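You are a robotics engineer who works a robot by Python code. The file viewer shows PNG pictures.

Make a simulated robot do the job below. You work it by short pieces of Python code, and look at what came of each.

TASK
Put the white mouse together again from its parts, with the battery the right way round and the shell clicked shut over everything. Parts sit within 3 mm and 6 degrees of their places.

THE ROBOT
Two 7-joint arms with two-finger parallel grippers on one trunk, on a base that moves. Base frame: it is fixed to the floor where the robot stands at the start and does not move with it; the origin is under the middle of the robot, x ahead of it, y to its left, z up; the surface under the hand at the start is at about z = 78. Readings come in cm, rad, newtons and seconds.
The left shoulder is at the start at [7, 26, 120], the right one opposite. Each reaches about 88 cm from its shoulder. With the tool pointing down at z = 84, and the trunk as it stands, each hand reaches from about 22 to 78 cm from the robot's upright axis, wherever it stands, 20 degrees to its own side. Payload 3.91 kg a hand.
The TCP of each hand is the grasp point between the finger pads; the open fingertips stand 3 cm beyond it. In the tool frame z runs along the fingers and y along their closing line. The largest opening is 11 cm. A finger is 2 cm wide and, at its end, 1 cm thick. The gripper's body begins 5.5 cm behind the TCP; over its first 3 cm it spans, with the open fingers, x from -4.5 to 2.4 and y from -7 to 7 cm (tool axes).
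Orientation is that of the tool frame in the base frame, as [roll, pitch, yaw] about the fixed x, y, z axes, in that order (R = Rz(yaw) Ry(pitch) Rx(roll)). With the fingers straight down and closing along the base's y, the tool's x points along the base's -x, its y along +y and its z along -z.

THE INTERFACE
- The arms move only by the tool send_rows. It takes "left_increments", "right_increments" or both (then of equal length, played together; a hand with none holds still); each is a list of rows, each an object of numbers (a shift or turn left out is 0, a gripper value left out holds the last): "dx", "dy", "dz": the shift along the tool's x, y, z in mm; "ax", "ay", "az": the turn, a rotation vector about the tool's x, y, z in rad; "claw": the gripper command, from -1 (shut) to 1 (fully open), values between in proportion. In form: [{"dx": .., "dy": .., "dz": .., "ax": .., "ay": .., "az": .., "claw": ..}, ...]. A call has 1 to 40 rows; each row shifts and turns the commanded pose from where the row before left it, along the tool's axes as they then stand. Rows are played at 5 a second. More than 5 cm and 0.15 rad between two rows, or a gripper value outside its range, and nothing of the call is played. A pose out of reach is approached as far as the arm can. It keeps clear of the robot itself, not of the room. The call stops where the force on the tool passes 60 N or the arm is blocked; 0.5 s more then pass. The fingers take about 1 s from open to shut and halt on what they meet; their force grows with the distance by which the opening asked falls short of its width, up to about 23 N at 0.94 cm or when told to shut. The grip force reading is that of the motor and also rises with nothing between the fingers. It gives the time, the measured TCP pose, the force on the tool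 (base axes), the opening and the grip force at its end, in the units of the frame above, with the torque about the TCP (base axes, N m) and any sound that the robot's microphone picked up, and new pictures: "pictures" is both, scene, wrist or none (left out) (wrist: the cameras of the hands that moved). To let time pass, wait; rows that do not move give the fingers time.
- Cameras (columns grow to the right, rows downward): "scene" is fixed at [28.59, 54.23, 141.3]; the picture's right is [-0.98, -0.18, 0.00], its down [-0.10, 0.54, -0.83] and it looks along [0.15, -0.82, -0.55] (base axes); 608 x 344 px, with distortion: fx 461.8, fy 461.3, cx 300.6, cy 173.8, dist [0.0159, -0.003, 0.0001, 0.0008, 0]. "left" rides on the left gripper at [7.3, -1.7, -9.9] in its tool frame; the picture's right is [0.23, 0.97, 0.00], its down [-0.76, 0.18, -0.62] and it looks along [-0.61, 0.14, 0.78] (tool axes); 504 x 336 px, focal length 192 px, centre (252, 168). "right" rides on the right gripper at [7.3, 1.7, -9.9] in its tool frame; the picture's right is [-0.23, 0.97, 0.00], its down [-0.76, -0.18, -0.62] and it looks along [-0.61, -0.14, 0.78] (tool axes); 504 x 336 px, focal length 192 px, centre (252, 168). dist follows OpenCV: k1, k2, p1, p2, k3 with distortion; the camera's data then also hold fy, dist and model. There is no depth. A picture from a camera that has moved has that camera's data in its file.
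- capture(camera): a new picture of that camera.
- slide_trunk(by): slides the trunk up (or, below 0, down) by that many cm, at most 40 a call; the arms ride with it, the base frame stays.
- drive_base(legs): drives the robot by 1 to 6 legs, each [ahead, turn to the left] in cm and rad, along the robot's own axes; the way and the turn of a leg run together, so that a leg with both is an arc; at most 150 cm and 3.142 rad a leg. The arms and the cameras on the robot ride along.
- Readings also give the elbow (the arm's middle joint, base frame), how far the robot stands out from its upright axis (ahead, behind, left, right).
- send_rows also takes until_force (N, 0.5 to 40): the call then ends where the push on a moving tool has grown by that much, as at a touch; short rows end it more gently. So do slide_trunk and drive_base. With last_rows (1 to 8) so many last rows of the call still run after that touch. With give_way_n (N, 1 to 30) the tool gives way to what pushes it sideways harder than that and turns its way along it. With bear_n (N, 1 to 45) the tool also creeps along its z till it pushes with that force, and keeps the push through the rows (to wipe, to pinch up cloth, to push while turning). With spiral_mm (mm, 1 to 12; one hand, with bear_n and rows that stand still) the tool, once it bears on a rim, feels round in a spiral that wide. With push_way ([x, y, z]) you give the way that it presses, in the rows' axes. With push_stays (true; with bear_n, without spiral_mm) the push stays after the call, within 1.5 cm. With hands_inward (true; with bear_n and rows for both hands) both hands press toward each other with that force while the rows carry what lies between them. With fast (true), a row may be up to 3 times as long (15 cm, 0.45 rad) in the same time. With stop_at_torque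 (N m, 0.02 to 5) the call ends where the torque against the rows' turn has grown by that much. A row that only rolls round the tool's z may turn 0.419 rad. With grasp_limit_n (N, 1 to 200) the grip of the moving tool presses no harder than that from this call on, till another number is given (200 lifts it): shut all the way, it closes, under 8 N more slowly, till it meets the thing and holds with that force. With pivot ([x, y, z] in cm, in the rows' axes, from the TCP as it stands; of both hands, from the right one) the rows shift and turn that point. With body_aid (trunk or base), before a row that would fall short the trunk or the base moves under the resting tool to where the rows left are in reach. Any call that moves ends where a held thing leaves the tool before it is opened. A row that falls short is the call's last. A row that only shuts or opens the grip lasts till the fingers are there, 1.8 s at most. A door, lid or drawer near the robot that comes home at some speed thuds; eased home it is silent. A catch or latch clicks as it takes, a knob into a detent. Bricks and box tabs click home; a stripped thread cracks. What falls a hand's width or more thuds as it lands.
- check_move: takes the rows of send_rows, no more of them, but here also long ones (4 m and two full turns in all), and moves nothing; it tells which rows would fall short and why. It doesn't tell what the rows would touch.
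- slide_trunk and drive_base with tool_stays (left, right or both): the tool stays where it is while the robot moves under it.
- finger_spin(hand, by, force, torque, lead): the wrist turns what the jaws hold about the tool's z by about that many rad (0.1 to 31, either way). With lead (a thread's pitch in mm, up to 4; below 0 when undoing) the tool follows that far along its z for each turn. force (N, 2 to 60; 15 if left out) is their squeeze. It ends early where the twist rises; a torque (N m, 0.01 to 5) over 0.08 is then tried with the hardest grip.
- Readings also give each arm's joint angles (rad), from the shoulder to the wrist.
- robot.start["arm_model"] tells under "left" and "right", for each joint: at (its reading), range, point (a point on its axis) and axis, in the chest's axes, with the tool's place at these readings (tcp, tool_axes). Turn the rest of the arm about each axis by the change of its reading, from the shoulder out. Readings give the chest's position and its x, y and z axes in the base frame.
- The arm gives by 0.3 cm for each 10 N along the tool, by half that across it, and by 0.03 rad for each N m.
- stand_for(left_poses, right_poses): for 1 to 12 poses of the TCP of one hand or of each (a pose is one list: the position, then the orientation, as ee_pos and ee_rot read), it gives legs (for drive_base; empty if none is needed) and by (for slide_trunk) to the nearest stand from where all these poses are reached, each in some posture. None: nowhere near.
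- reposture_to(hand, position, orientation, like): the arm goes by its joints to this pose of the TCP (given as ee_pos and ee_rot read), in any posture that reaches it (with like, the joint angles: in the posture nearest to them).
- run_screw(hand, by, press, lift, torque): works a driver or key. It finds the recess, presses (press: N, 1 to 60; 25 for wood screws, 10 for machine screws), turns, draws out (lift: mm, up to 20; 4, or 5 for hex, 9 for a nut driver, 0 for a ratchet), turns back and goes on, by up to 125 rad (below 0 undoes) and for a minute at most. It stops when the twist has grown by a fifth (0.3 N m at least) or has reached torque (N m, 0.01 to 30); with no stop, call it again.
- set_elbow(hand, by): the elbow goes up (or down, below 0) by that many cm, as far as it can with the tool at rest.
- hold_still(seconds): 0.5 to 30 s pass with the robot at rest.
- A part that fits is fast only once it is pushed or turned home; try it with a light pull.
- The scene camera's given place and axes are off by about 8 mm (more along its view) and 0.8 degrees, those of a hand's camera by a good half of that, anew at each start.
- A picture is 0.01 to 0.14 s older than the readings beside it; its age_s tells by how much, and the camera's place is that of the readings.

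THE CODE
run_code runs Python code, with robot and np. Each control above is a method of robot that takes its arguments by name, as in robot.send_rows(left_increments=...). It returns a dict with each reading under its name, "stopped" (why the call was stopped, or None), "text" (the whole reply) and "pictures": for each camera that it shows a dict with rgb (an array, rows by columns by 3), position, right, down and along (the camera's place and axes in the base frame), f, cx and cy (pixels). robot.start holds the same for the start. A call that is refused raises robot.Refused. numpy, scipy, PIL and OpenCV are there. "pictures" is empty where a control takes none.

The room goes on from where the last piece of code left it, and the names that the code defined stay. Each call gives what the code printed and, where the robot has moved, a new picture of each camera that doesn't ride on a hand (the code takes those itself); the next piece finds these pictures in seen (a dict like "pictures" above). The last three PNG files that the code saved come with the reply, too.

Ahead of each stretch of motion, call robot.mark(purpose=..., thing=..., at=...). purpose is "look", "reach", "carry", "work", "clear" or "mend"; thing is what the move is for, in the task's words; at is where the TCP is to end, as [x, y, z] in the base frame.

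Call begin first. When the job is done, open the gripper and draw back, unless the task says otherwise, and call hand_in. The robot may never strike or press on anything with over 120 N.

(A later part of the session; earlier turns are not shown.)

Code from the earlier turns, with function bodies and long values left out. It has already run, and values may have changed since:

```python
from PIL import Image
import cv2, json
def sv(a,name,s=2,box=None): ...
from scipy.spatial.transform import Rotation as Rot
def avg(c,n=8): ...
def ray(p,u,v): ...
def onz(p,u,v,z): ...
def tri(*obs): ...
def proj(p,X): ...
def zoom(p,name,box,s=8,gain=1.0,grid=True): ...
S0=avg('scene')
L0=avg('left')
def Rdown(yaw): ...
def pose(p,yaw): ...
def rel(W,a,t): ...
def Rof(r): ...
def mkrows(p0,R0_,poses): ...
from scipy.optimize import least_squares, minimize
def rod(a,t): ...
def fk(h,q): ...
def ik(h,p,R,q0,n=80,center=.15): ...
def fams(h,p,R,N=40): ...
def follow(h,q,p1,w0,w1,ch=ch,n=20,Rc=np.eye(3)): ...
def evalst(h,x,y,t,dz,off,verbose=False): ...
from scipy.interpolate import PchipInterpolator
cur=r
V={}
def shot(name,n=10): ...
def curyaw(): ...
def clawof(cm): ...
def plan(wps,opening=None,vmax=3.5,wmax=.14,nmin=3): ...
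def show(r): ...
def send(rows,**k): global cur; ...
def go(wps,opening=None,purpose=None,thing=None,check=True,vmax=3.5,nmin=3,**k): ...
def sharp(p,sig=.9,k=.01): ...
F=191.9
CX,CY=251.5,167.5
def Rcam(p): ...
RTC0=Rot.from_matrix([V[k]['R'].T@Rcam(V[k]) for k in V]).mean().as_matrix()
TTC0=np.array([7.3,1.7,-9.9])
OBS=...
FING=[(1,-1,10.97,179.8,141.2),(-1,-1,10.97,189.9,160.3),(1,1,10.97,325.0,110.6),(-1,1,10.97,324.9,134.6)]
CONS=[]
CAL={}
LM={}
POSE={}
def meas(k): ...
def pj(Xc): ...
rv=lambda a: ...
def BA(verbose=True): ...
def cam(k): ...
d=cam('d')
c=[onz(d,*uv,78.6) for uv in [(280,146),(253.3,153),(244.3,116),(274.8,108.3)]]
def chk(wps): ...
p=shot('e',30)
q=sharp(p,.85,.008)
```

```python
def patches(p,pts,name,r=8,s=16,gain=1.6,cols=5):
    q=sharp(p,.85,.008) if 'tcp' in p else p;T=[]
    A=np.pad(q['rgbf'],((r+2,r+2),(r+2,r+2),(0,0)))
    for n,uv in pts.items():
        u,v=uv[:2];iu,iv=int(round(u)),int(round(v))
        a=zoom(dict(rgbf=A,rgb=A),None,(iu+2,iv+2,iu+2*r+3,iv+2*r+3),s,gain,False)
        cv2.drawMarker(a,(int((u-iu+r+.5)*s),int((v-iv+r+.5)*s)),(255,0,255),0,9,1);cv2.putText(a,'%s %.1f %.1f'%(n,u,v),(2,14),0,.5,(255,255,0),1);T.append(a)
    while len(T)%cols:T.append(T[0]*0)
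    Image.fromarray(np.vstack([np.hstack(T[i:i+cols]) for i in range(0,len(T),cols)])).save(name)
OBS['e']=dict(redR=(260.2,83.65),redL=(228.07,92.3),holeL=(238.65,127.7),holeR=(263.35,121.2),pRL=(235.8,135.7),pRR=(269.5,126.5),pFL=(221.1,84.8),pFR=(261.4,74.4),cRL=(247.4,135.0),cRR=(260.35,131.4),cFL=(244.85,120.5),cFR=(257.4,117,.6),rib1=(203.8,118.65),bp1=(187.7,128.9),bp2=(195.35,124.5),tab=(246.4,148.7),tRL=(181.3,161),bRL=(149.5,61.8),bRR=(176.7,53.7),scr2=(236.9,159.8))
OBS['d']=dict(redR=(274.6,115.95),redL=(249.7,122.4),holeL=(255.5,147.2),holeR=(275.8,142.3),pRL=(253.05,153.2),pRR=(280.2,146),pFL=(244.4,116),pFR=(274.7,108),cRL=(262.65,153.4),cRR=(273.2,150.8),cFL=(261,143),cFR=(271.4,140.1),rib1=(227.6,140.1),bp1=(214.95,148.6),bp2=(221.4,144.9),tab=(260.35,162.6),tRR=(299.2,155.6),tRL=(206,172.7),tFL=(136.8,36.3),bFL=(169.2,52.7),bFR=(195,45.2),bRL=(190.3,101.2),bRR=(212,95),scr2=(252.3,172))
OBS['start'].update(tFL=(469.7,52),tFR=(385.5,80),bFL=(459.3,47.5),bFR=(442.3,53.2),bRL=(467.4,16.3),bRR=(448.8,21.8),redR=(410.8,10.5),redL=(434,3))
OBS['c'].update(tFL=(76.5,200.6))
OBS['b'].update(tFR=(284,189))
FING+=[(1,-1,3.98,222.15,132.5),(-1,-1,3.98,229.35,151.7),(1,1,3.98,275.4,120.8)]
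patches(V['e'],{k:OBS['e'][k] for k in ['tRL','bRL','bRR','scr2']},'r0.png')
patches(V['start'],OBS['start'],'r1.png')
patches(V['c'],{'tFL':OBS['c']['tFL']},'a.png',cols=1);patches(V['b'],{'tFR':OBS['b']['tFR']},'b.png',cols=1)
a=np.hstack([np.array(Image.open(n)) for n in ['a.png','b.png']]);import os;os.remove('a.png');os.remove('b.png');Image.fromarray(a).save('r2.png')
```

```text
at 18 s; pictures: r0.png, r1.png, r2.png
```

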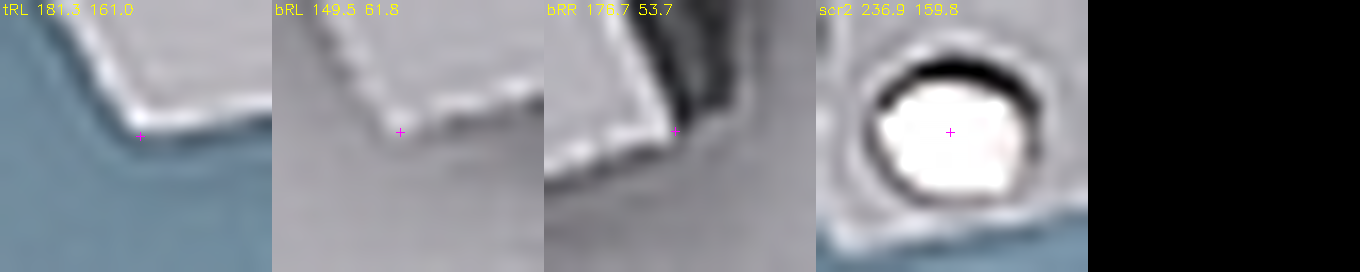

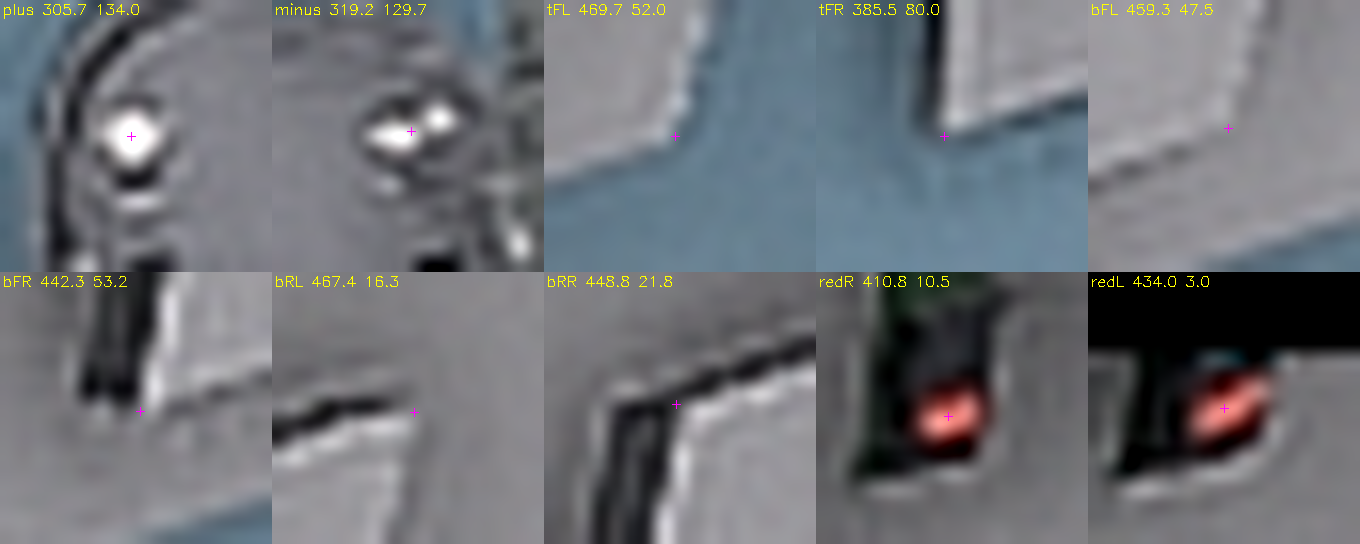

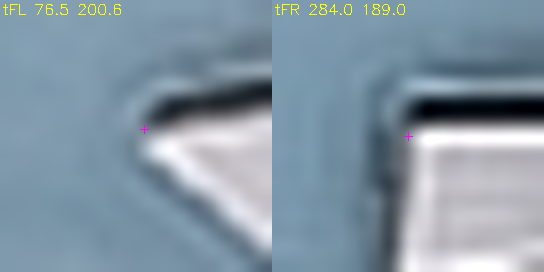

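```python
OBS['e'].update(bRR=(177.1,54.2),scr2=(237.0,160.4));OBS['c']['tFL']=(75.9,201.1,.5);OBS['b']['tFR']=(283.7,188.3)
FREE={'L0':(L0,dict(tRR=(129.3,1.3),tRL=(203.5,11.5),tFL=(205.5,99.5),tFR=(148.7,93.3),bFL=(193.7,91.7),bFR=(182.7,90.5),bRL=(192,70.7),bRR=(180.4,69.7),redR=(148.1,46.1),redL=(161.4,49.1),pRR=(144.5,18.3),pRL=(162.6,21.7),holeL=(160.1,25.7),bp1=(185.5,37.3),cRR=(147.6,20.7,.5),cFR=(148.6,30.5,.5),plus=(89,112.2,.5),minus=(101.3,112.9),cp=(84.5,118.8))),
'S0':(S0,dict(tRR=(326.7,256.6),tRL=(326.6,304.2),tFL=(241.2,300.6),tFR=(250.6,253.4),bFL=(252.5,287.3),bFR=(254.3,278.3),bRL=(275.2,288.5),bRR=(276,279.5),redR=(295.1,259.3),redL=(293.9,266.8),pRR=(316.3,262.5),pRL=(315.8,272.4,.5),bp1=(305.4,286.4),scr2=(332.7,278.6),plus=(233.4,208.3),minus=(232,215.8),cp=(228.2,202),cRR=(315.2,261.6,.5),cFR=(307.7,261.4,.5)))}
FC={}
def BA(verbose=True,only=None):
    ks=list(OBS);fs=list(FREE);allo={**OBS,**{k:v[1] for k,v in FREE.items()}};PV={**V,**{k:v[0] for k,v in FREE.items()}}
    ns=sorted({n for k in allo for n in allo[k] if sum(n in o for o in allo.values())>1});ix={n:i for i,n in enumerate(ns)}
    X0=[LM[n] if n in LM else tri(*[(PV[k],*o[n][:2]) for k,o in allo.items() if n in o])[0] for n in ns]
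    D={}
    for k,o in allo.items():
        nn=[n for n in o if n in ix];uv=np.array([o[n][:2] for n in nn],float);p=PV[k]
        if 'dist' in p:
            K=np.array([[p['f'],0,p['cx']],[0,p['fy'],p['cy']],[0,0,1]]);xy=cv2.undistortPoints(uv[:,None],K,p['dist'])[:,0]
        else: xy=(uv-[CX,CY])/F
        D[k]=(nn,[ix[n] for n in nn],xy,np.array([o[n][2] if len(o[n])>2 else .3 for n in nn])[:,None],p['f'])
    Ms={k:meas(k) for k in ks};nv=len(ks)+len(fs)
    def un(x):
        t=TTC0+x[:3];Rc=RTC0@rv(x[3:6]);y=x[9:9+6*nv].reshape(-1,6)
        ps={k:(Ms[k][0]+y[i,:3],rv(y[i,3:])@Ms[k][1]) for i,k in enumerate(ks)}
        cs={k:(a+R@t,R@Rc) for k,(a,R) in ps.items()}
        for i,k in enumerate(fs): cs[k]=(PV[k]['position']+y[len(ks)+i,:3],rv(y[len(ks)+i,3:])@RF[k])
        return t,Rc,ps,cs,y,x[9+6*nv:].reshape(-1,3)
    RF={k:Rcam(PV[k]) for k in fs}
    def res(x,rep=False):
        t,Rc,ps,cs,y,X=un(x);o=[x[:3]/.35,x[3:6]/.007,x[6:9]/[.05,.05,.04],(y[:len(ks)]/([.075]*3+[.002]*3)).ravel(),(y[len(ks):]/([.8]*3+[.015]*3)).ravel()]
        for k,(nn,ii,xy,sg,f) in D.items():
            Xc=(X[ii]-cs[k][0])@cs[k][1];e=(Xc[:,:2]/Xc[:,2:]-xy)*f;o.append((e/sg).ravel())
            if rep:
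                for n,ee in zip(nn,e):
                    if np.abs(ee).max()>.6: print('  res',k,n,ee)
        for sx,sy,op,u,v in FING:
            e=pj((np.array([sx*(1+x[6]),sy*(op/2+x[8]),3+x[7]])-t)@Rc)[0]-(u,v);o.append(e/.3)
            if rep and np.abs(e).max()>.5: print('  fing',op,e)
        L=dict(zip(ns,X))
        for c in CONS: o.append(np.atleast_1d(c(L,ps)))
        return np.concatenate(o)
    s=least_squares(res,np.r_[np.zeros(9+6*nv),np.ravel(X0)],x_scale='jac');s=least_squares(res,s.x,loss='soft_l1',f_scale=2.,x_scale='jac',max_nfev=15)
    t,Rc,ps,cs,y,X=un(s.x);CAL.update(t=t,R=Rc,fing=s.x[6:9]);LM.update(zip(ns,X));POSE.update(ps)
    for k in fs:
        FC[k]=dict(PV[k]);FC[k].update(position=cs[k][0],right=cs[k][1][:,0],down=cs[k][1][:,1],along=cs[k][1][:,2])
        if 'dist' not in FC[k]: FC[k].update(cx=CX,cy=CY)
    if verbose:
        res(s.x,True);sd=np.sqrt(np.diag(np.linalg.inv(s.jac.T@s.jac)))
        print('cost',round(s.cost,1),'dt',s.x[:3],sd[:3],'dr',s.x[3:6]*1000,sd[3:6]*1000,'fing',s.x[6:9])
        for i,k in enumerate(ks+fs): print(k,ps[k][0] if k in ps else '',y[i,:3],y[i,3:]*1000)
        for i,n in enumerate(ns):
            if only is None or n in only: print(n,X[i],sd[9+6*nv+3*i:][:3])
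CONS[:]=[lambda L,ps:np.diff([L[n][2] for n in ['tRR','tRL','tFL','tFR']])/.01,lambda L,ps:np.array([L[a][2]-L[b][2] for a,b in [('pinL','pinR'),('plus','minus'),('fLf','fRf'),('fLr','fRr'),('fLf','fLr')]])/.01]
BA()
```

```text
res start bRL [ 0.2  -0.94]
  res d bRL [ 0.16 -0.75]
  res L0 tRL [-0.76  0.09]
  fing 3.98 [0.22 0.83]
cost 41.2 dt [-0.01  0.12 -0.06] [0.06 0.04 0.07] dr [-7.66 -4.63 -4.21] [3.1  2.36 1.65] fing [-0.05 -0.    0.04]
b [ 54.77 -23.07  89.  ] [0.   0.03 0.11] [1.12 0.37 0.33]
c [ 55.61 -21.9   84.47] [-0.01  0.02 -0.  ] [ 0.26  0.15 -0.19]
start [ 42.1  -31.63 102.66] [-0.02 -0.02  0.  ] [-0.37  0.85  0.33]
e [36.18 -8.13 84.47] [ 0.02 -0.02 -0.1 ] [-0.1  -0.04 -0.19]
d [39.93 -6.98 86.9 ] [ 0.01 -0.02  0.  ] [ 0.13  0.04 -0.24]
L0  [ 0.46  0.28 -0.39] [8.36 0.38 5.61]
S0  [-0.02  0.13 -0.25] [ -4.99  12.13 -12.69]
bFL [45.65 -0.94 79.05] [0.06 0.07 0.12]
bFR [45.91 -3.14 79.04] [0.06 0.06 0.12]
bRL [41.71 -1.44 79.02] [0.06 0.07 0.12]
bRR [41.96 -3.57 78.99] [0.06 0.06 0.12]
bp1 [36.42 -2.6  79.35] [0.07 0.06 0.12]
bp2 [36.64 -3.31 79.1 ] [0.14 0.1  0.26]
cFL [36.75 -7.66 79.58] [0.17 0.06 0.32]
cFR [36.9  -8.74 79.47] [0.08 0.05 0.13]
cRL [35.32 -7.7  79.46] [0.21 0.06 0.34]
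cRR [35.54 -8.86 79.46] [0.08 0.05 0.13]
cm [ 56.69 -19.85  78.95] [0.06 0.06 0.14]
cp [ 57.27 -24.52  78.99] [0.06 0.05 0.13]
fLf [ 61.68 -20.98  80.38] [0.06 0.06 0.15]
fLr [ 60.94 -21.05  80.38] [0.07 0.07 0.15]
fRf [ 61.83 -22.25  80.38] [0.06 0.06 0.15]
fRr [ 61.08 -22.34  80.38] [0.07 0.07 0.15]
holeL [35.82 -6.98 78.91] [0.08 0.05 0.13]
holeR [36.17 -9.21 78.81] [0.19 0.05 0.35]
minus [ 55.46 -21.03  78.08] [0.05 0.05 0.12]
pFL [39.61 -6.22 79.  ] [0.09 0.06 0.24]
pFR [39.81 -9.32 78.23] [0.09 0.05 0.26]
pRL [35.12 -6.6  79.  ] [0.08 0.06 0.12]
pRR [35.42 -9.72 78.47] [0.07 0.05 0.12]
pinL [ 58.9  -20.79  78.97] [0.05 0.06 0.13]
pinR [ 59.15 -23.05  78.97] [0.05 0.05 0.13]
plus [ 55.85 -23.68  78.08] [0.05 0.05 0.12]
redL [39.18 -6.73 79.61] [0.06 0.05 0.11]
redR [39.39 -9.18 79.15] [0.06 0.05 0.11]
rib1 [36.8  -3.96 78.45] [0.14 0.09 0.27]
scr2 [31.89 -6.17 78.43] [0.09 0.06 0.13]
tFL [46.97  1.57 78.21] [0.06 0.08 0.11]
tFR [ 48.42 -10.21  78.21] [0.06 0.06 0.11]
tRL [32.26 -0.22 78.21] [0.09 0.07 0.11]
tRR [ 33.69 -11.96  78.21] [0.08 0.06 0.11]
tab [32.94 -7.28 77.99] [0.32 0.07 0.45]
at 18 s; pictures: none, as the robot has not moved
```

```python
def allcam(k): return FC[k] if k in FC else cam(k)
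def pcbpts(m):
    hy,xr,xf,w,c0,c1,cw,chh,rx,ry,rz,sx,sw,sh,ux,uw=m;o={}
    for s,n in [(1,'L'),(-1,'R')]:
        o.update({'hole'+n:(0,s*hy,-.08),'pR'+n:(xr,s*w,0),'pF'+n:(xf,s*w,-.16),'cR'+n:(c0,s*cw,chh),'cF'+n:(c1,s*cw,chh),'cb'+n:(c1,s*cw,0),'red'+n:(rx,s*ry,rz),'so'+n:(sx,s*(ry+sw),sh),'si'+n:(sx,s*(ry-sw),sh),'u'+n:(ux,s*uw,-.16),'fi'+n:(xf,s*uw,-.16)})
    return {k:np.array(v) for k,v in o.items()}
ex=lambda x,y,o=(215,68),s=14:(o[0]+x/s-.5,o[1]+y/s-.5)
PO={k:dict(o) for k,o in {**OBS,**{k:v[1] for k,v in FREE.items()}}.items()}
PO['e'].update(cbL=ex(400,697),soL=ex(178,490),siL=ex(273,465),soR=ex(705,350),siR=ex(612,377),uL=ex(327,606),uR=ex(594,535),fiL=ex(222,210),fiR=ex(530,126))
PO['d'].update(cbL=ex(908,521,(190,100),13),cbR=ex(1046,487,(190,100),13))
m0=np.array([1.14,-.7,3.7,1.56,-.65,.65,.55,.8,3.2,1.24,.7,2.5,.3,.6,1.4,.9])
def resp(x):
    pts=pcbpts(x[6:]);R=Rot.from_euler('xyz',x[3:6]).as_matrix();o=[]
    for k,ob in PO.items():
        c=allcam(k)
        for n,uv in ob.items():
            if n in pts:o.append((proj(c,x[:3]+R@pts[n])[0]-uv[:2])/(uv[2] if len(uv)>2 else .3))
    return np.r_[np.concatenate(o),(x[6+13]-x[6+10]+.08)/.04,(x[6:]-m0)/1]
s=least_squares(resp,np.r_[36,-8.1,78.8,.18,0,.1,m0]);PM=s.x[6:];PP=s.x[:6]
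sd=np.sqrt(np.diag(np.linalg.inv(s.jac.T@s.jac)))
np.set_printoptions(precision=3)
print(s.cost,PP,sd[:6]);print(dict(zip('hy,xr,xf,w,c0,c1,cw,chh,rx,ry,rz,sx,sw,sh,ux,uw'.split(','),zip(PM.round(3).tolist(),sd[6:].round(3).tolist()))))
def boxl(x0,x1,y0,y1,z0,z1):
    c=[(x0,y0),(x1,y0),(x1,y1),(x0,y1),(x0,y0)]
    return [np.array([(x,y,z) for x,y in c]) for z in (z0,z1)]+[np.array([(x,y,z0),(x,y,z1)]) for x,y in c[:4]]
def circ(c,r,a=(1,0,0),b=(0,1,0)): t=np.linspace(0,2*np.pi,33)[:,None];return np.array(c)+r*np.cos(t)*a+r*np.sin(t)*b
def pcbl(m):
    hy,xr,xf,w,c0,c1,cw,chh,rx,ry,rz,sx,sw,sh,ux,uw=m
    L=[np.array([(xr,-w,0),(xf,-w,0),(xf,-uw,0),(ux,-uw,0),(ux,uw,0),(xf,uw,0),(xf,w,0),(xr,w,0),(xr,-w,0)])]+boxl(c0,c1,-cw,cw,0,chh)
    for s in (1,-1): L+=[circ((0,s*hy,0),.19),circ((rx,s*ry,rz),.1)]+boxl(sx,xf-.1,s*ry-sw,s*ry+sw,0,sh)
    return L
def tf(L,t,R): return [l@R.T+t for l in L]
def over(c,sets,box,s,name=None,gain=1.7,sh=True):
    a=zoom(sharp(c,.85,.008) if sh else c,None,box,s,gain)
    for L,col in zip(sets,[(255,0,255),(0,255,255),(255,255,0),(255,80,0)]):
        for l in L: cv2.polylines(a,[((proj(c,l)-box[:2]+.5)*s*16).astype(np.int32)],False,col,1,cv2.LINE_AA,4)
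    if name: Image.fromarray(a).save(name)
    return a
Lw=tf(pcbl(PM),PP[:3],Rof(PP[3:]))
over(cam('e'),[Lw],(215,68,285,145),14,'r0.png');over(FC['S0'],[Lw],(285,252,325,280),28,'r1.png',2.6,False);over(FC['L0'],[Lw],(135,12,175,58),22,'r2.png',2.2,False);
```

```text
16.52916952156711 [35.905 -8.114 78.761  0.19   0.005  0.084] [0.02  0.007 0.028 0.008 0.017 0.004]
{'hy': (1.145, 0.014), 'xr': (-0.622, 0.021), 'xf': (3.817, 0.024), 'w': (1.593, 0.01), 'c0': (-0.451, 0.029), 'c1': (0.891, 0.025), 'cw': (0.572, 0.009), 'chh': (0.776, 0.04), 'rx': (3.379, 0.025), 'ry': (1.253, 0.008), 'rz': (0.646, 0.073), 'sx': (2.629, 0.028), 'sw': (0.273, 0.012), 'sh': (0.567, 0.079), 'ux': (1.491, 0.025), 'uw': (0.863, 0.013)}
at 18 s; pictures: r0.png, r1.png, r2.png
```

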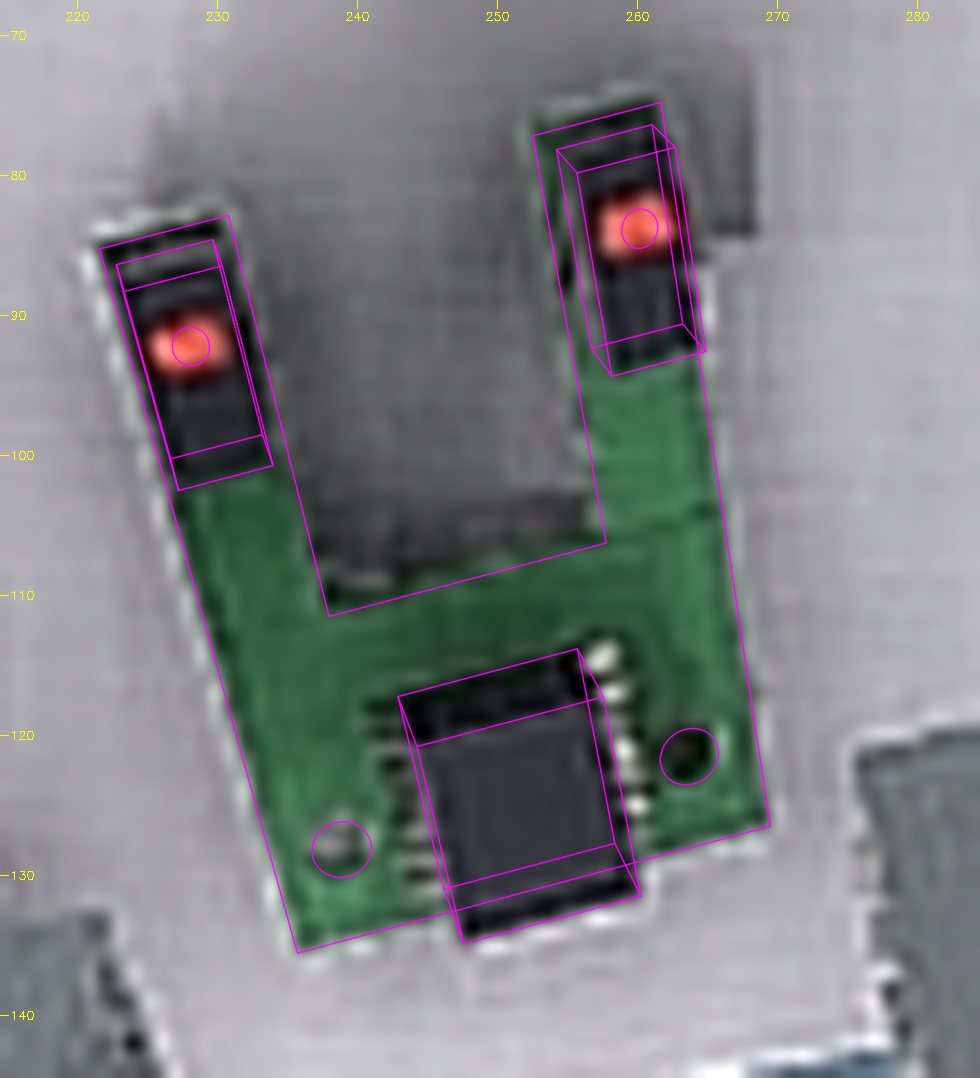

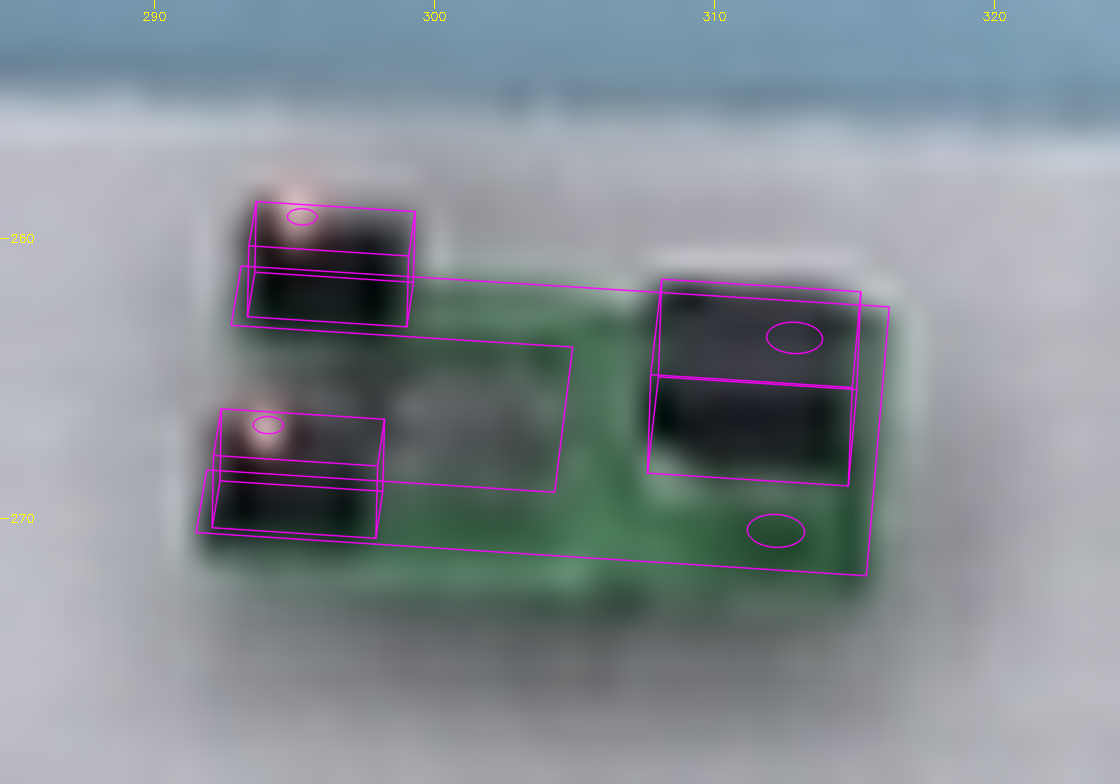

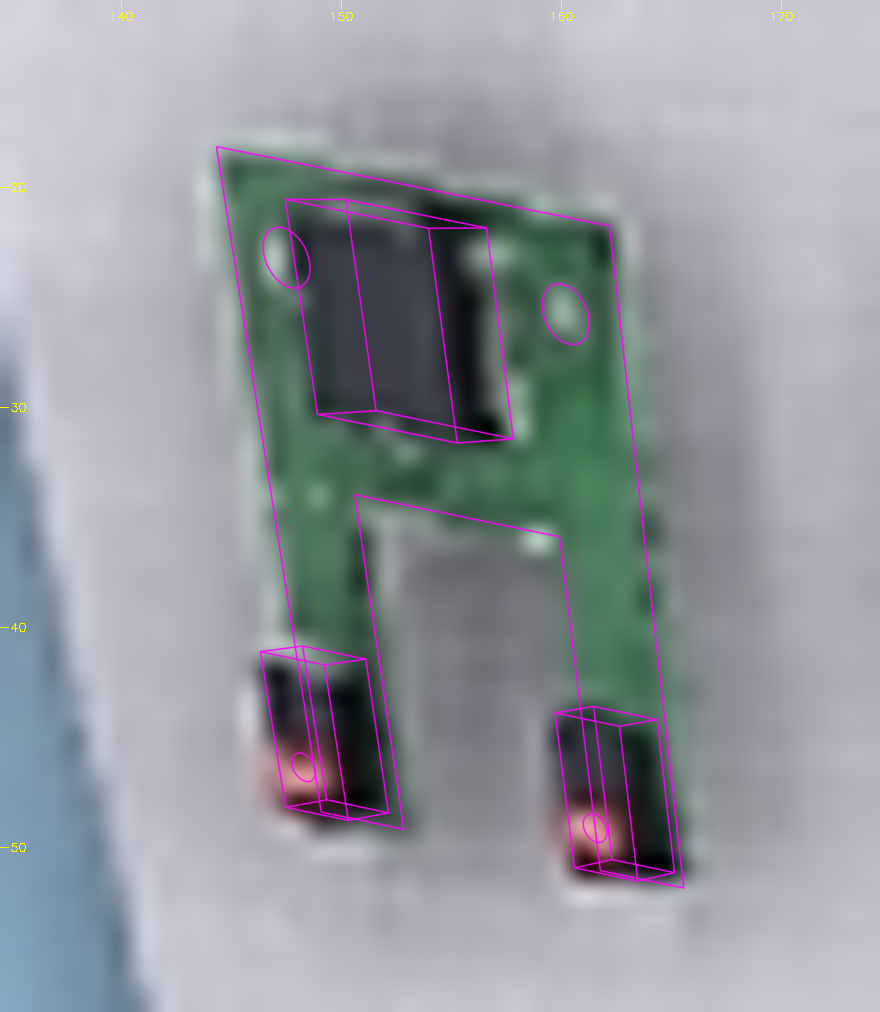

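```python
from scipy.spatial.transform import Slerp
def planR(start,wps,opening=None,vmax=3.5,wmax=.14,nmin=3,ofrom=0):
    Pp=np.array([start[0]]+[w[0] for w in wps],float);Rs=Rot.from_matrix([start[1]]+[w[1] for w in wps])
    c=np.maximum(np.linalg.norm(np.diff(Pp,axis=0),axis=1)/vmax,(Rs[:-1].inv()*Rs[1:]).magnitude()/wmax)+1e-6;s=np.r_[0,np.cumsum(c)]
    g=np.linspace(0,s[-1],400);fp=PchipInterpolator(s,Pp);fr=Slerp(s,Rs);B=fp(g);Rb=fr(g)
    s2=np.r_[0,np.cumsum(np.maximum(np.linalg.norm(np.diff(B,axis=0),axis=1)/vmax,(Rb[:-1].inv()*Rb[1:]).magnitude()/wmax)+1e-9)]
    n=nmin
    while True:
        v=np.minimum(1,np.minimum(np.arange(1,n+1),np.arange(n,0,-1))/3)
        if v.sum()>=s2[-1]: break
        n+=1
    gg=np.clip(np.interp(np.cumsum(v)/v.sum()*s2[-1],s2,g),0,s[-1])
    return mkrows(start[0],start[1],[(fp(x),fr(x).as_matrix(),None if opening is None or x<s[ofrom] else clawof(opening)) for x in gg])
def here(): return np.array(cur['right_ee_pos'],float),Rof(cur['right_ee_rot'])
def goR(start,wps,opening=None,purpose=None,thing=None,vmax=3.5,nmin=3,pre=[],post=[],ofrom=0,**k):
    rows=pre+planR(start,wps,opening,vmax=vmax,nmin=nmin,ofrom=ofrom)+post
    t=robot.check_move(right_increments=rows)['text']
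    if 'every row is in reach' not in t: raise RuntimeError(t)
    if purpose: robot.mark(purpose=purpose,thing=thing,at=[round(float(x),2) for x in wps[-1][0]])
    return send(rows,**k)
def camat(t,R,k=None):
    Rc=R@CAL['R'];c=dict(position=t+R@CAL['t'],right=Rc[:,0],down=Rc[:,1],along=Rc[:,2],f=F,cx=CX,cy=CY)
    if k: c.update(rgbf=V[k]['rgbf'],rgb=V[k]['rgb'])
    return c
RP=Rof(PP[3:]);Rg=RP@Rdown(np.pi);pre=PP[:3]+RP@[.1,0,3+1.25]
print(pre)
goR(POSE['e'],[(pre,Rg)],opening=2.3,purpose='reach',thing='circuit board',nmin=5)
shot('f',30);print(meas('f')[0])
over(cam('f'),[Lw],(205,72,290,152),14,'r0.png');zoom(sharp(V['f'],.85,.008),'r1.png',(205,72,290,152),14,1.8);
```

```text
[36.094 -8.902 82.934]
pos [36.2, -8.93, 83.0] rot [-2.949, 0.005, 0.082] yaw 3.224 F [-0.5, -0.2, -0.1] T [0.0, -0.04, -0.02] open 2.29 0.0 q [1.74, 0.311, 2.374, 2.442, 1.033, -0.454, -0.194] stopped None
  | time: 19.7
  | right joints allow a turn about the tool's z of: [3.142, -2.793]
[36.108 -8.918 82.985]
at 20 s; pictures: scene, r0.png, r1.png
```

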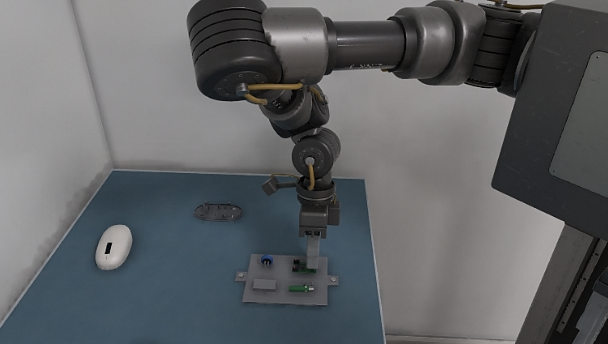

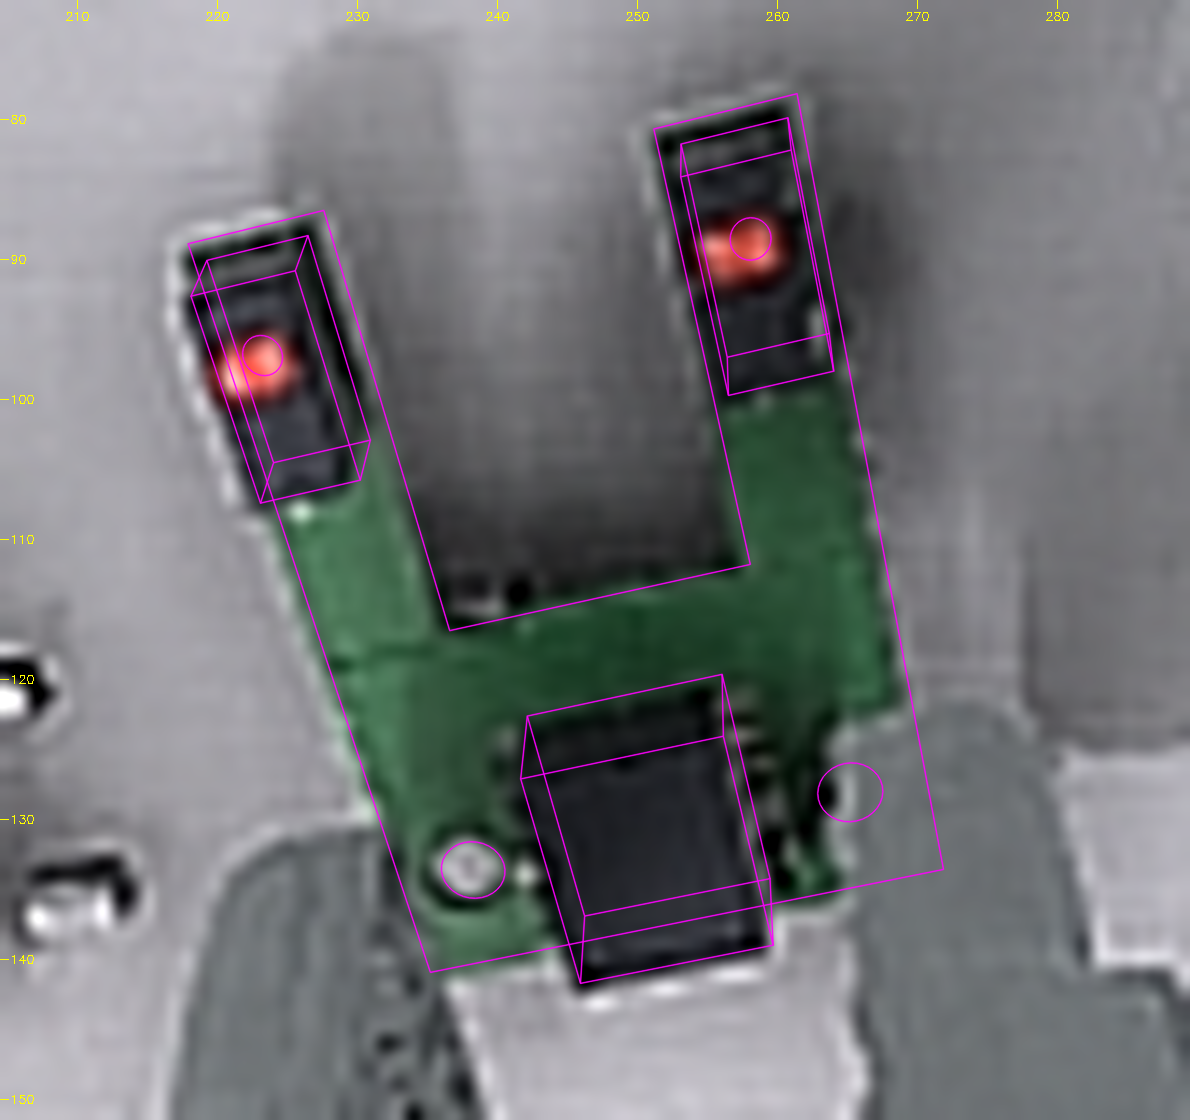

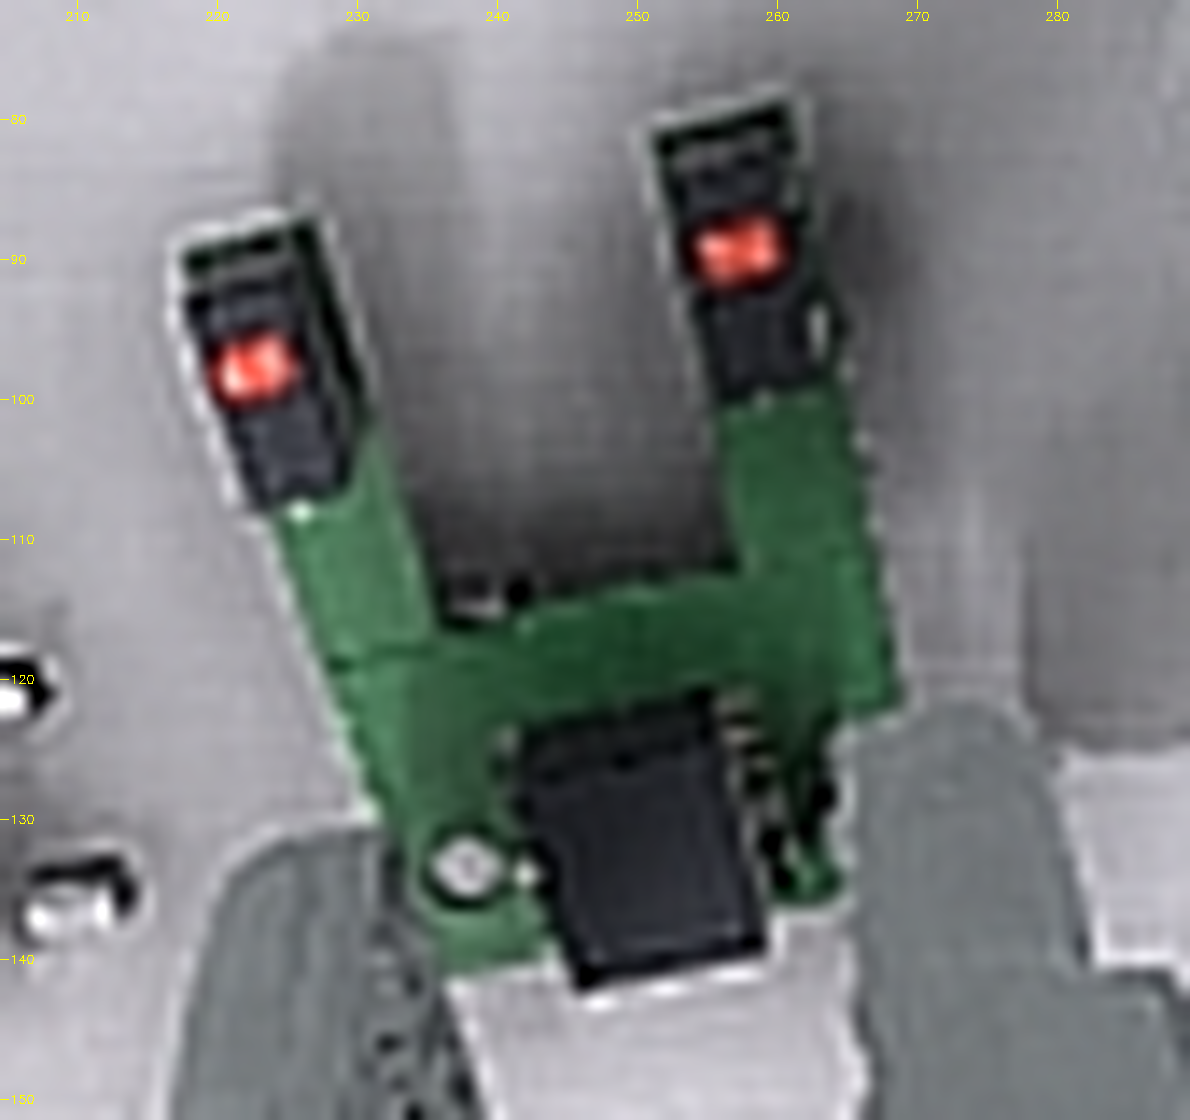

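```python
robot.mark(purpose='reach',thing='circuit board',at=[36.05,-8.7,82.05])
send([dict(dy=-.2,dz=3.5),dict(dy=-.2,dz=3.5),dict(dz=1.8),dict(dz=.7),dict(dz=0),dict(claw=-1)],grasp_limit_n=15)
shot('g',30);print(meas('g')[0])
over(cam('g'),[Lw],(205,72,290,152),14,'r0.png');zoom(sharp(V['g'],.85,.008),'r1.png',(205,72,290,152),14,1.8);
```

```text
pos [36.22, -8.65, 81.92] rot [-2.949, 0.005, 0.086] yaw 3.228 F [-0.9, 0.6, -0.4] T [-0.01, 0.02, -0.03] open 1.12 13.7 q [1.677, 0.269, 2.358, 2.419, 1.101, -0.468, -0.176] stopped None
  | time: 21.5
  | right joints allow a turn about the tool's z of: [3.142, -2.793]
[36.156 -8.721 81.947]
at 22 s; pictures: scene, r0.png, r1.png
```

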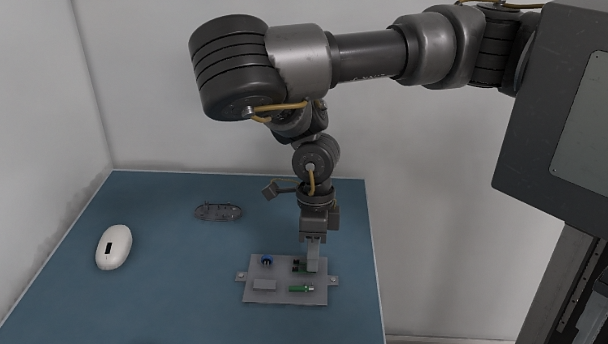

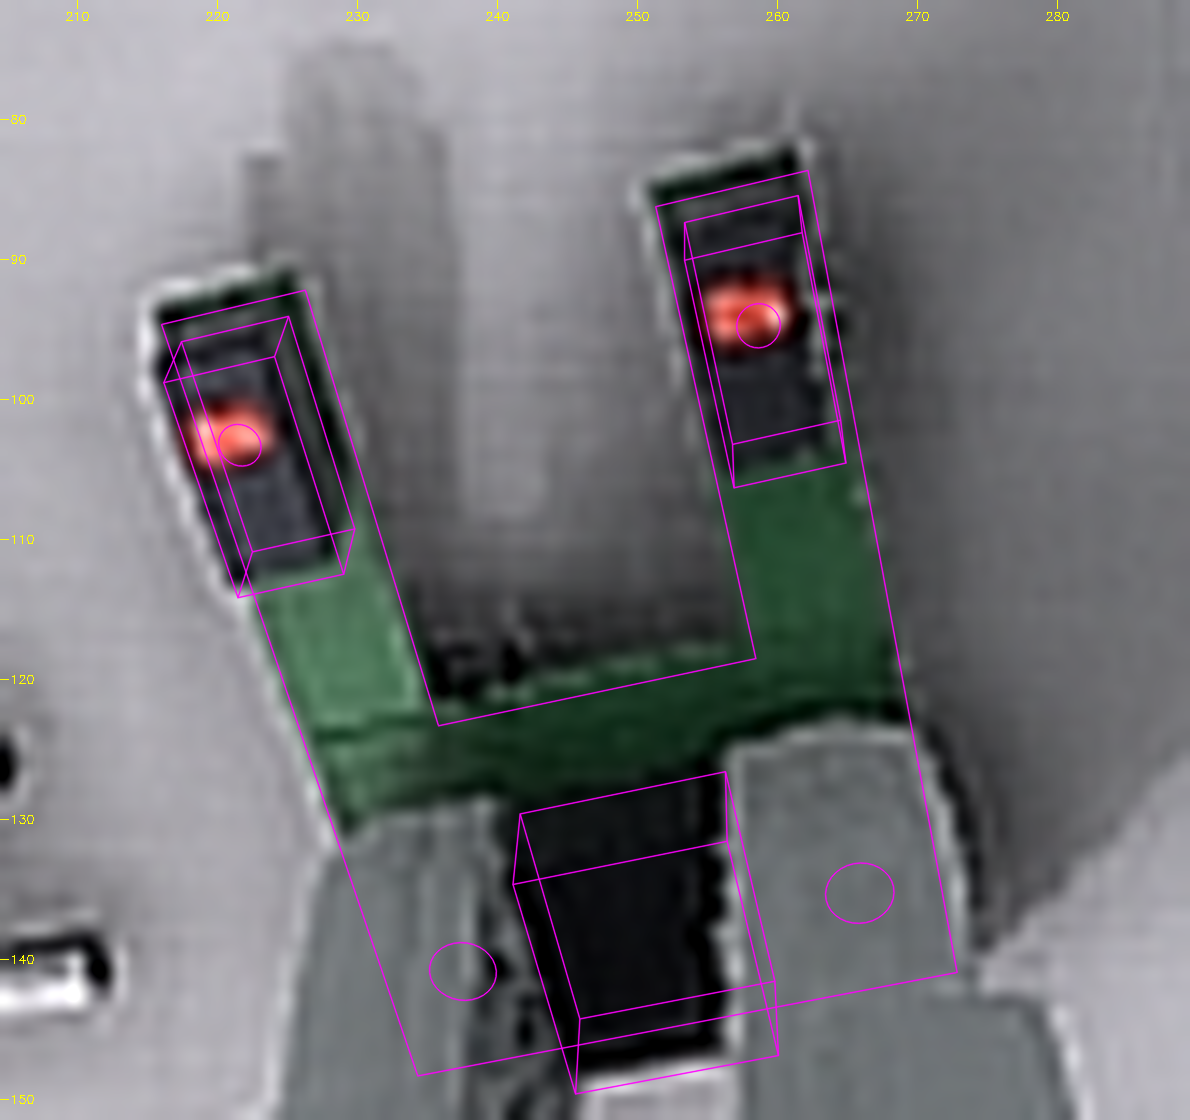

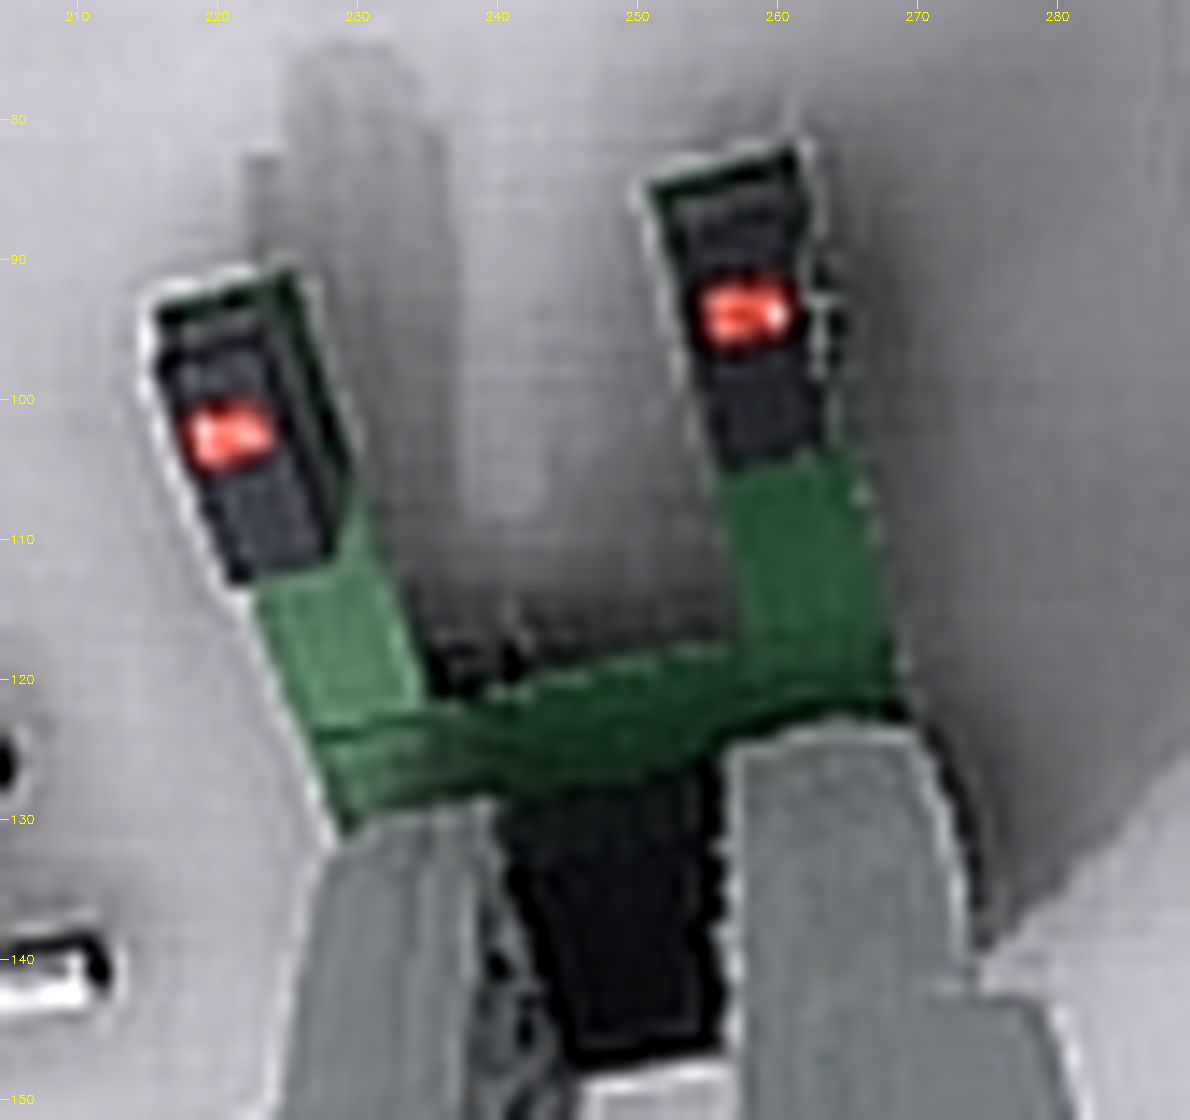

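```python
e2=lambda x,y:ex(x,y,(205,72),14)
PH={'g':dict(redL=e2(229,437),redR=e2(748,314),pFL=e2(148,301),pFR=e2(801,143),fiL=e2(298,267),fiR=e2(644,182),soL=e2(228,589),siL=e2(340,563),siR=e2(722,473),soR=e2(830,450),uL=e2(427,703),uR=e2(742,642),cRL=e2(566,1077))}
def inhand(ob,pts,x0=None,sig=(1,1,.06,.015,.03,.02)):
    Rb=Rdown(np.pi).T
    if x0 is None: x0=np.array([-.1,0,3.3,0,0,0])
    def r(x):
        R=Rb@rv(x[3:]);return np.r_[np.concatenate([(pj((x[:3]+R@pts[n]-CAL['t'])@CAL['R'])[0]-uv[:2])/.3 for n,uv in ob.items()]),(x-x0)/sig]
    s=least_squares(r,x0);print('inhand',s.x,np.sqrt(np.diag(np.linalg.inv(s.jac.T@s.jac))),s.cost);return s.x[:3],Rb@rv(s.x[3:])
th,Rh=inhand(PH['g'],pcbpts(PM))
BY=.122;RB=Rot.from_euler('z',BY).as_matrix();BO=(LM['pinL']+LM['pinR'])/2;BO[2]=LM['plus'][2]
for n in ['plus','minus','cm','cp','pinL','pinR','fLf','fRf','fLr','fRr']: print(n,(LM[n]-BO)@RB)
Rt=RB@Rdown(np.pi);tgt=BO+[0,0,3.1]-Rt@th;print(tgt)
s0=meas('g')
goR(s0,[(s0[0]+[0,-.2,1.5],s0[1]),(np.array([38.5,-11,85.8]),Rt),(tgt+[-3,1.5,1.5],Rt),(tgt,Rt)],purpose='carry',thing='circuit board',vmax=2.5)
shot('h',30);print(meas('h')[0])
zoom(sharp(V['h'],.85,.008),'r1.png',(200,45,300,160),11,2.0);
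```

```text
inhand [-0.118 -0.055  3.293  0.008 -0.01  -0.003] [0.017 0.015 0.038 0.01  0.01  0.004] 9.109196518870903
plus [-3.364 -1.354  0.   ]
minus [-3.429  1.326 -0.   ]
cm [-2.069  2.347  0.865]
cp [-2.064 -2.361  0.902]
pinL [0.012 1.137 0.889]
pinR [-0.012 -1.137  0.89 ]
fLf [2.743 0.612 2.298]
fRf [ 2.738 -0.662  2.298]
fLr [2.002 0.638 2.298]
fRr [ 1.982 -0.662  2.298]
[ 59.152 -21.965  84.477]
pos [59.01, -22.08, 84.56] rot [-3.14, 0.001, 0.119] yaw 3.261 F [-0.7, -0.8, -0.7] T [0.03, 0.01, 0.01] open 1.12 13.8 q [1.724, 0.517, 2.065, 1.655, 0.995, 0.087, 0.19] stopped None
  | time: 24.9
  | right joints allow a turn about the tool's z of: [3.142, -3.316]
[ 58.931 -22.012  84.488]
at 25 s; pictures: scene, r1.png
```

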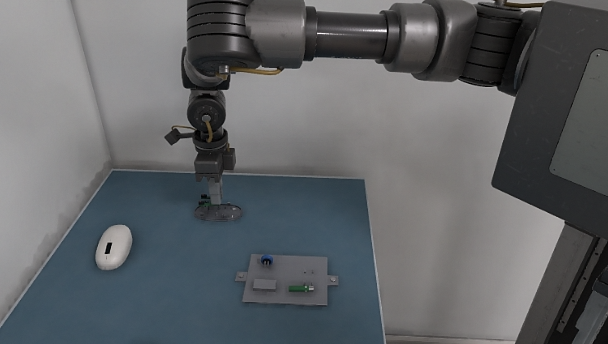

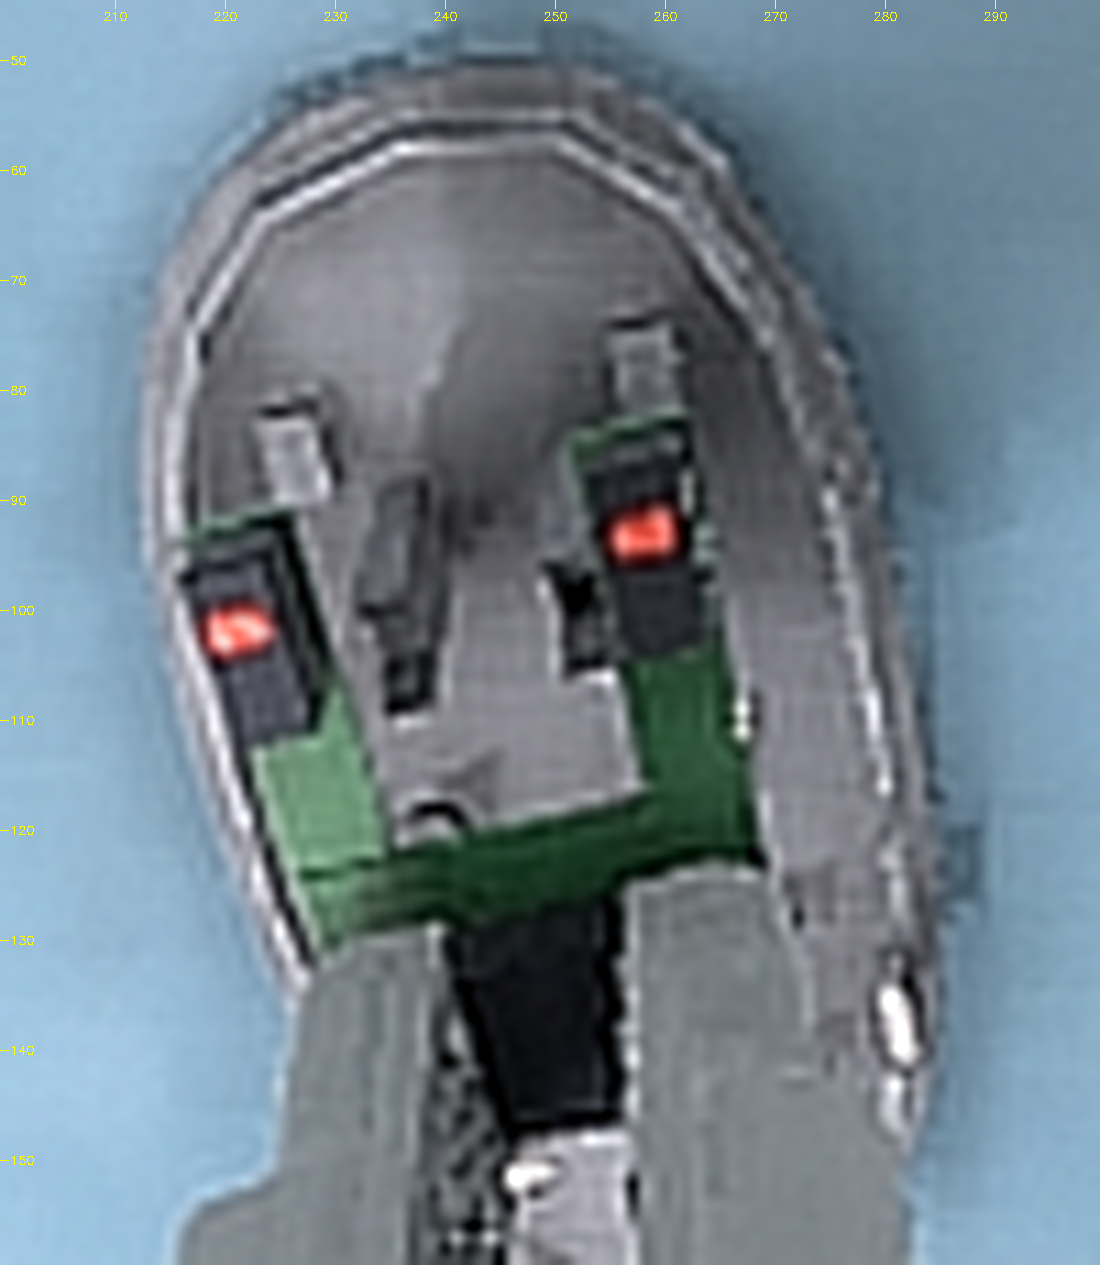

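```python
def centroid(k,uv,f,r=5):
    a=V[k]['rgbf'];u,v=int(round(uv[0])),int(round(uv[1]));w=f(a[v-r:v+r+1,u-r:u+r+1]);w=np.clip(w-.35*w.max()-.65*np.median(w),0,None);yy,xx=np.mgrid[v-r:v+r+1,u-r:u+r+1]
    return np.array([(w*xx).sum(),(w*yy).sum()])/w.sum()
red=lambda a:a[...,0]-a[...,1]
shot('h2',30);print(robot.capture(camera='right')['text'])
for k in ['g','h','h2']: print(k,centroid(k,(221,102),red),centroid(k,(258,93.5),red))
print('f',centroid('f',(222,97),red),centroid('f',(257,89),red));print('e',centroid('e',(228,92),red),centroid('e',(260,84),red));print('d',centroid('d',(250,122),red),centroid('d',(275,116),red))
zoom(sharp(V['h2'],.85,.008),'r0.png',(205,72,290,152),14,2.0)
zoom(sharp(V['h2'],.85,.008),'r1.png',(205,42,290,112),16,2.1);
```

```text
taken
g [220.688 102.58 ] [257.727  93.788]
h [220.982 101.841] [258.076  93.119]
h2 [220.98  101.839] [258.066  93.129]
f [222.549  97.918] [257.425  89.472]
e [227.953  92.234] [260.107  83.625]
d [249.938 122.54 ] [274.648 115.994]
at 25 s; pictures: r0.png, r1.png
```

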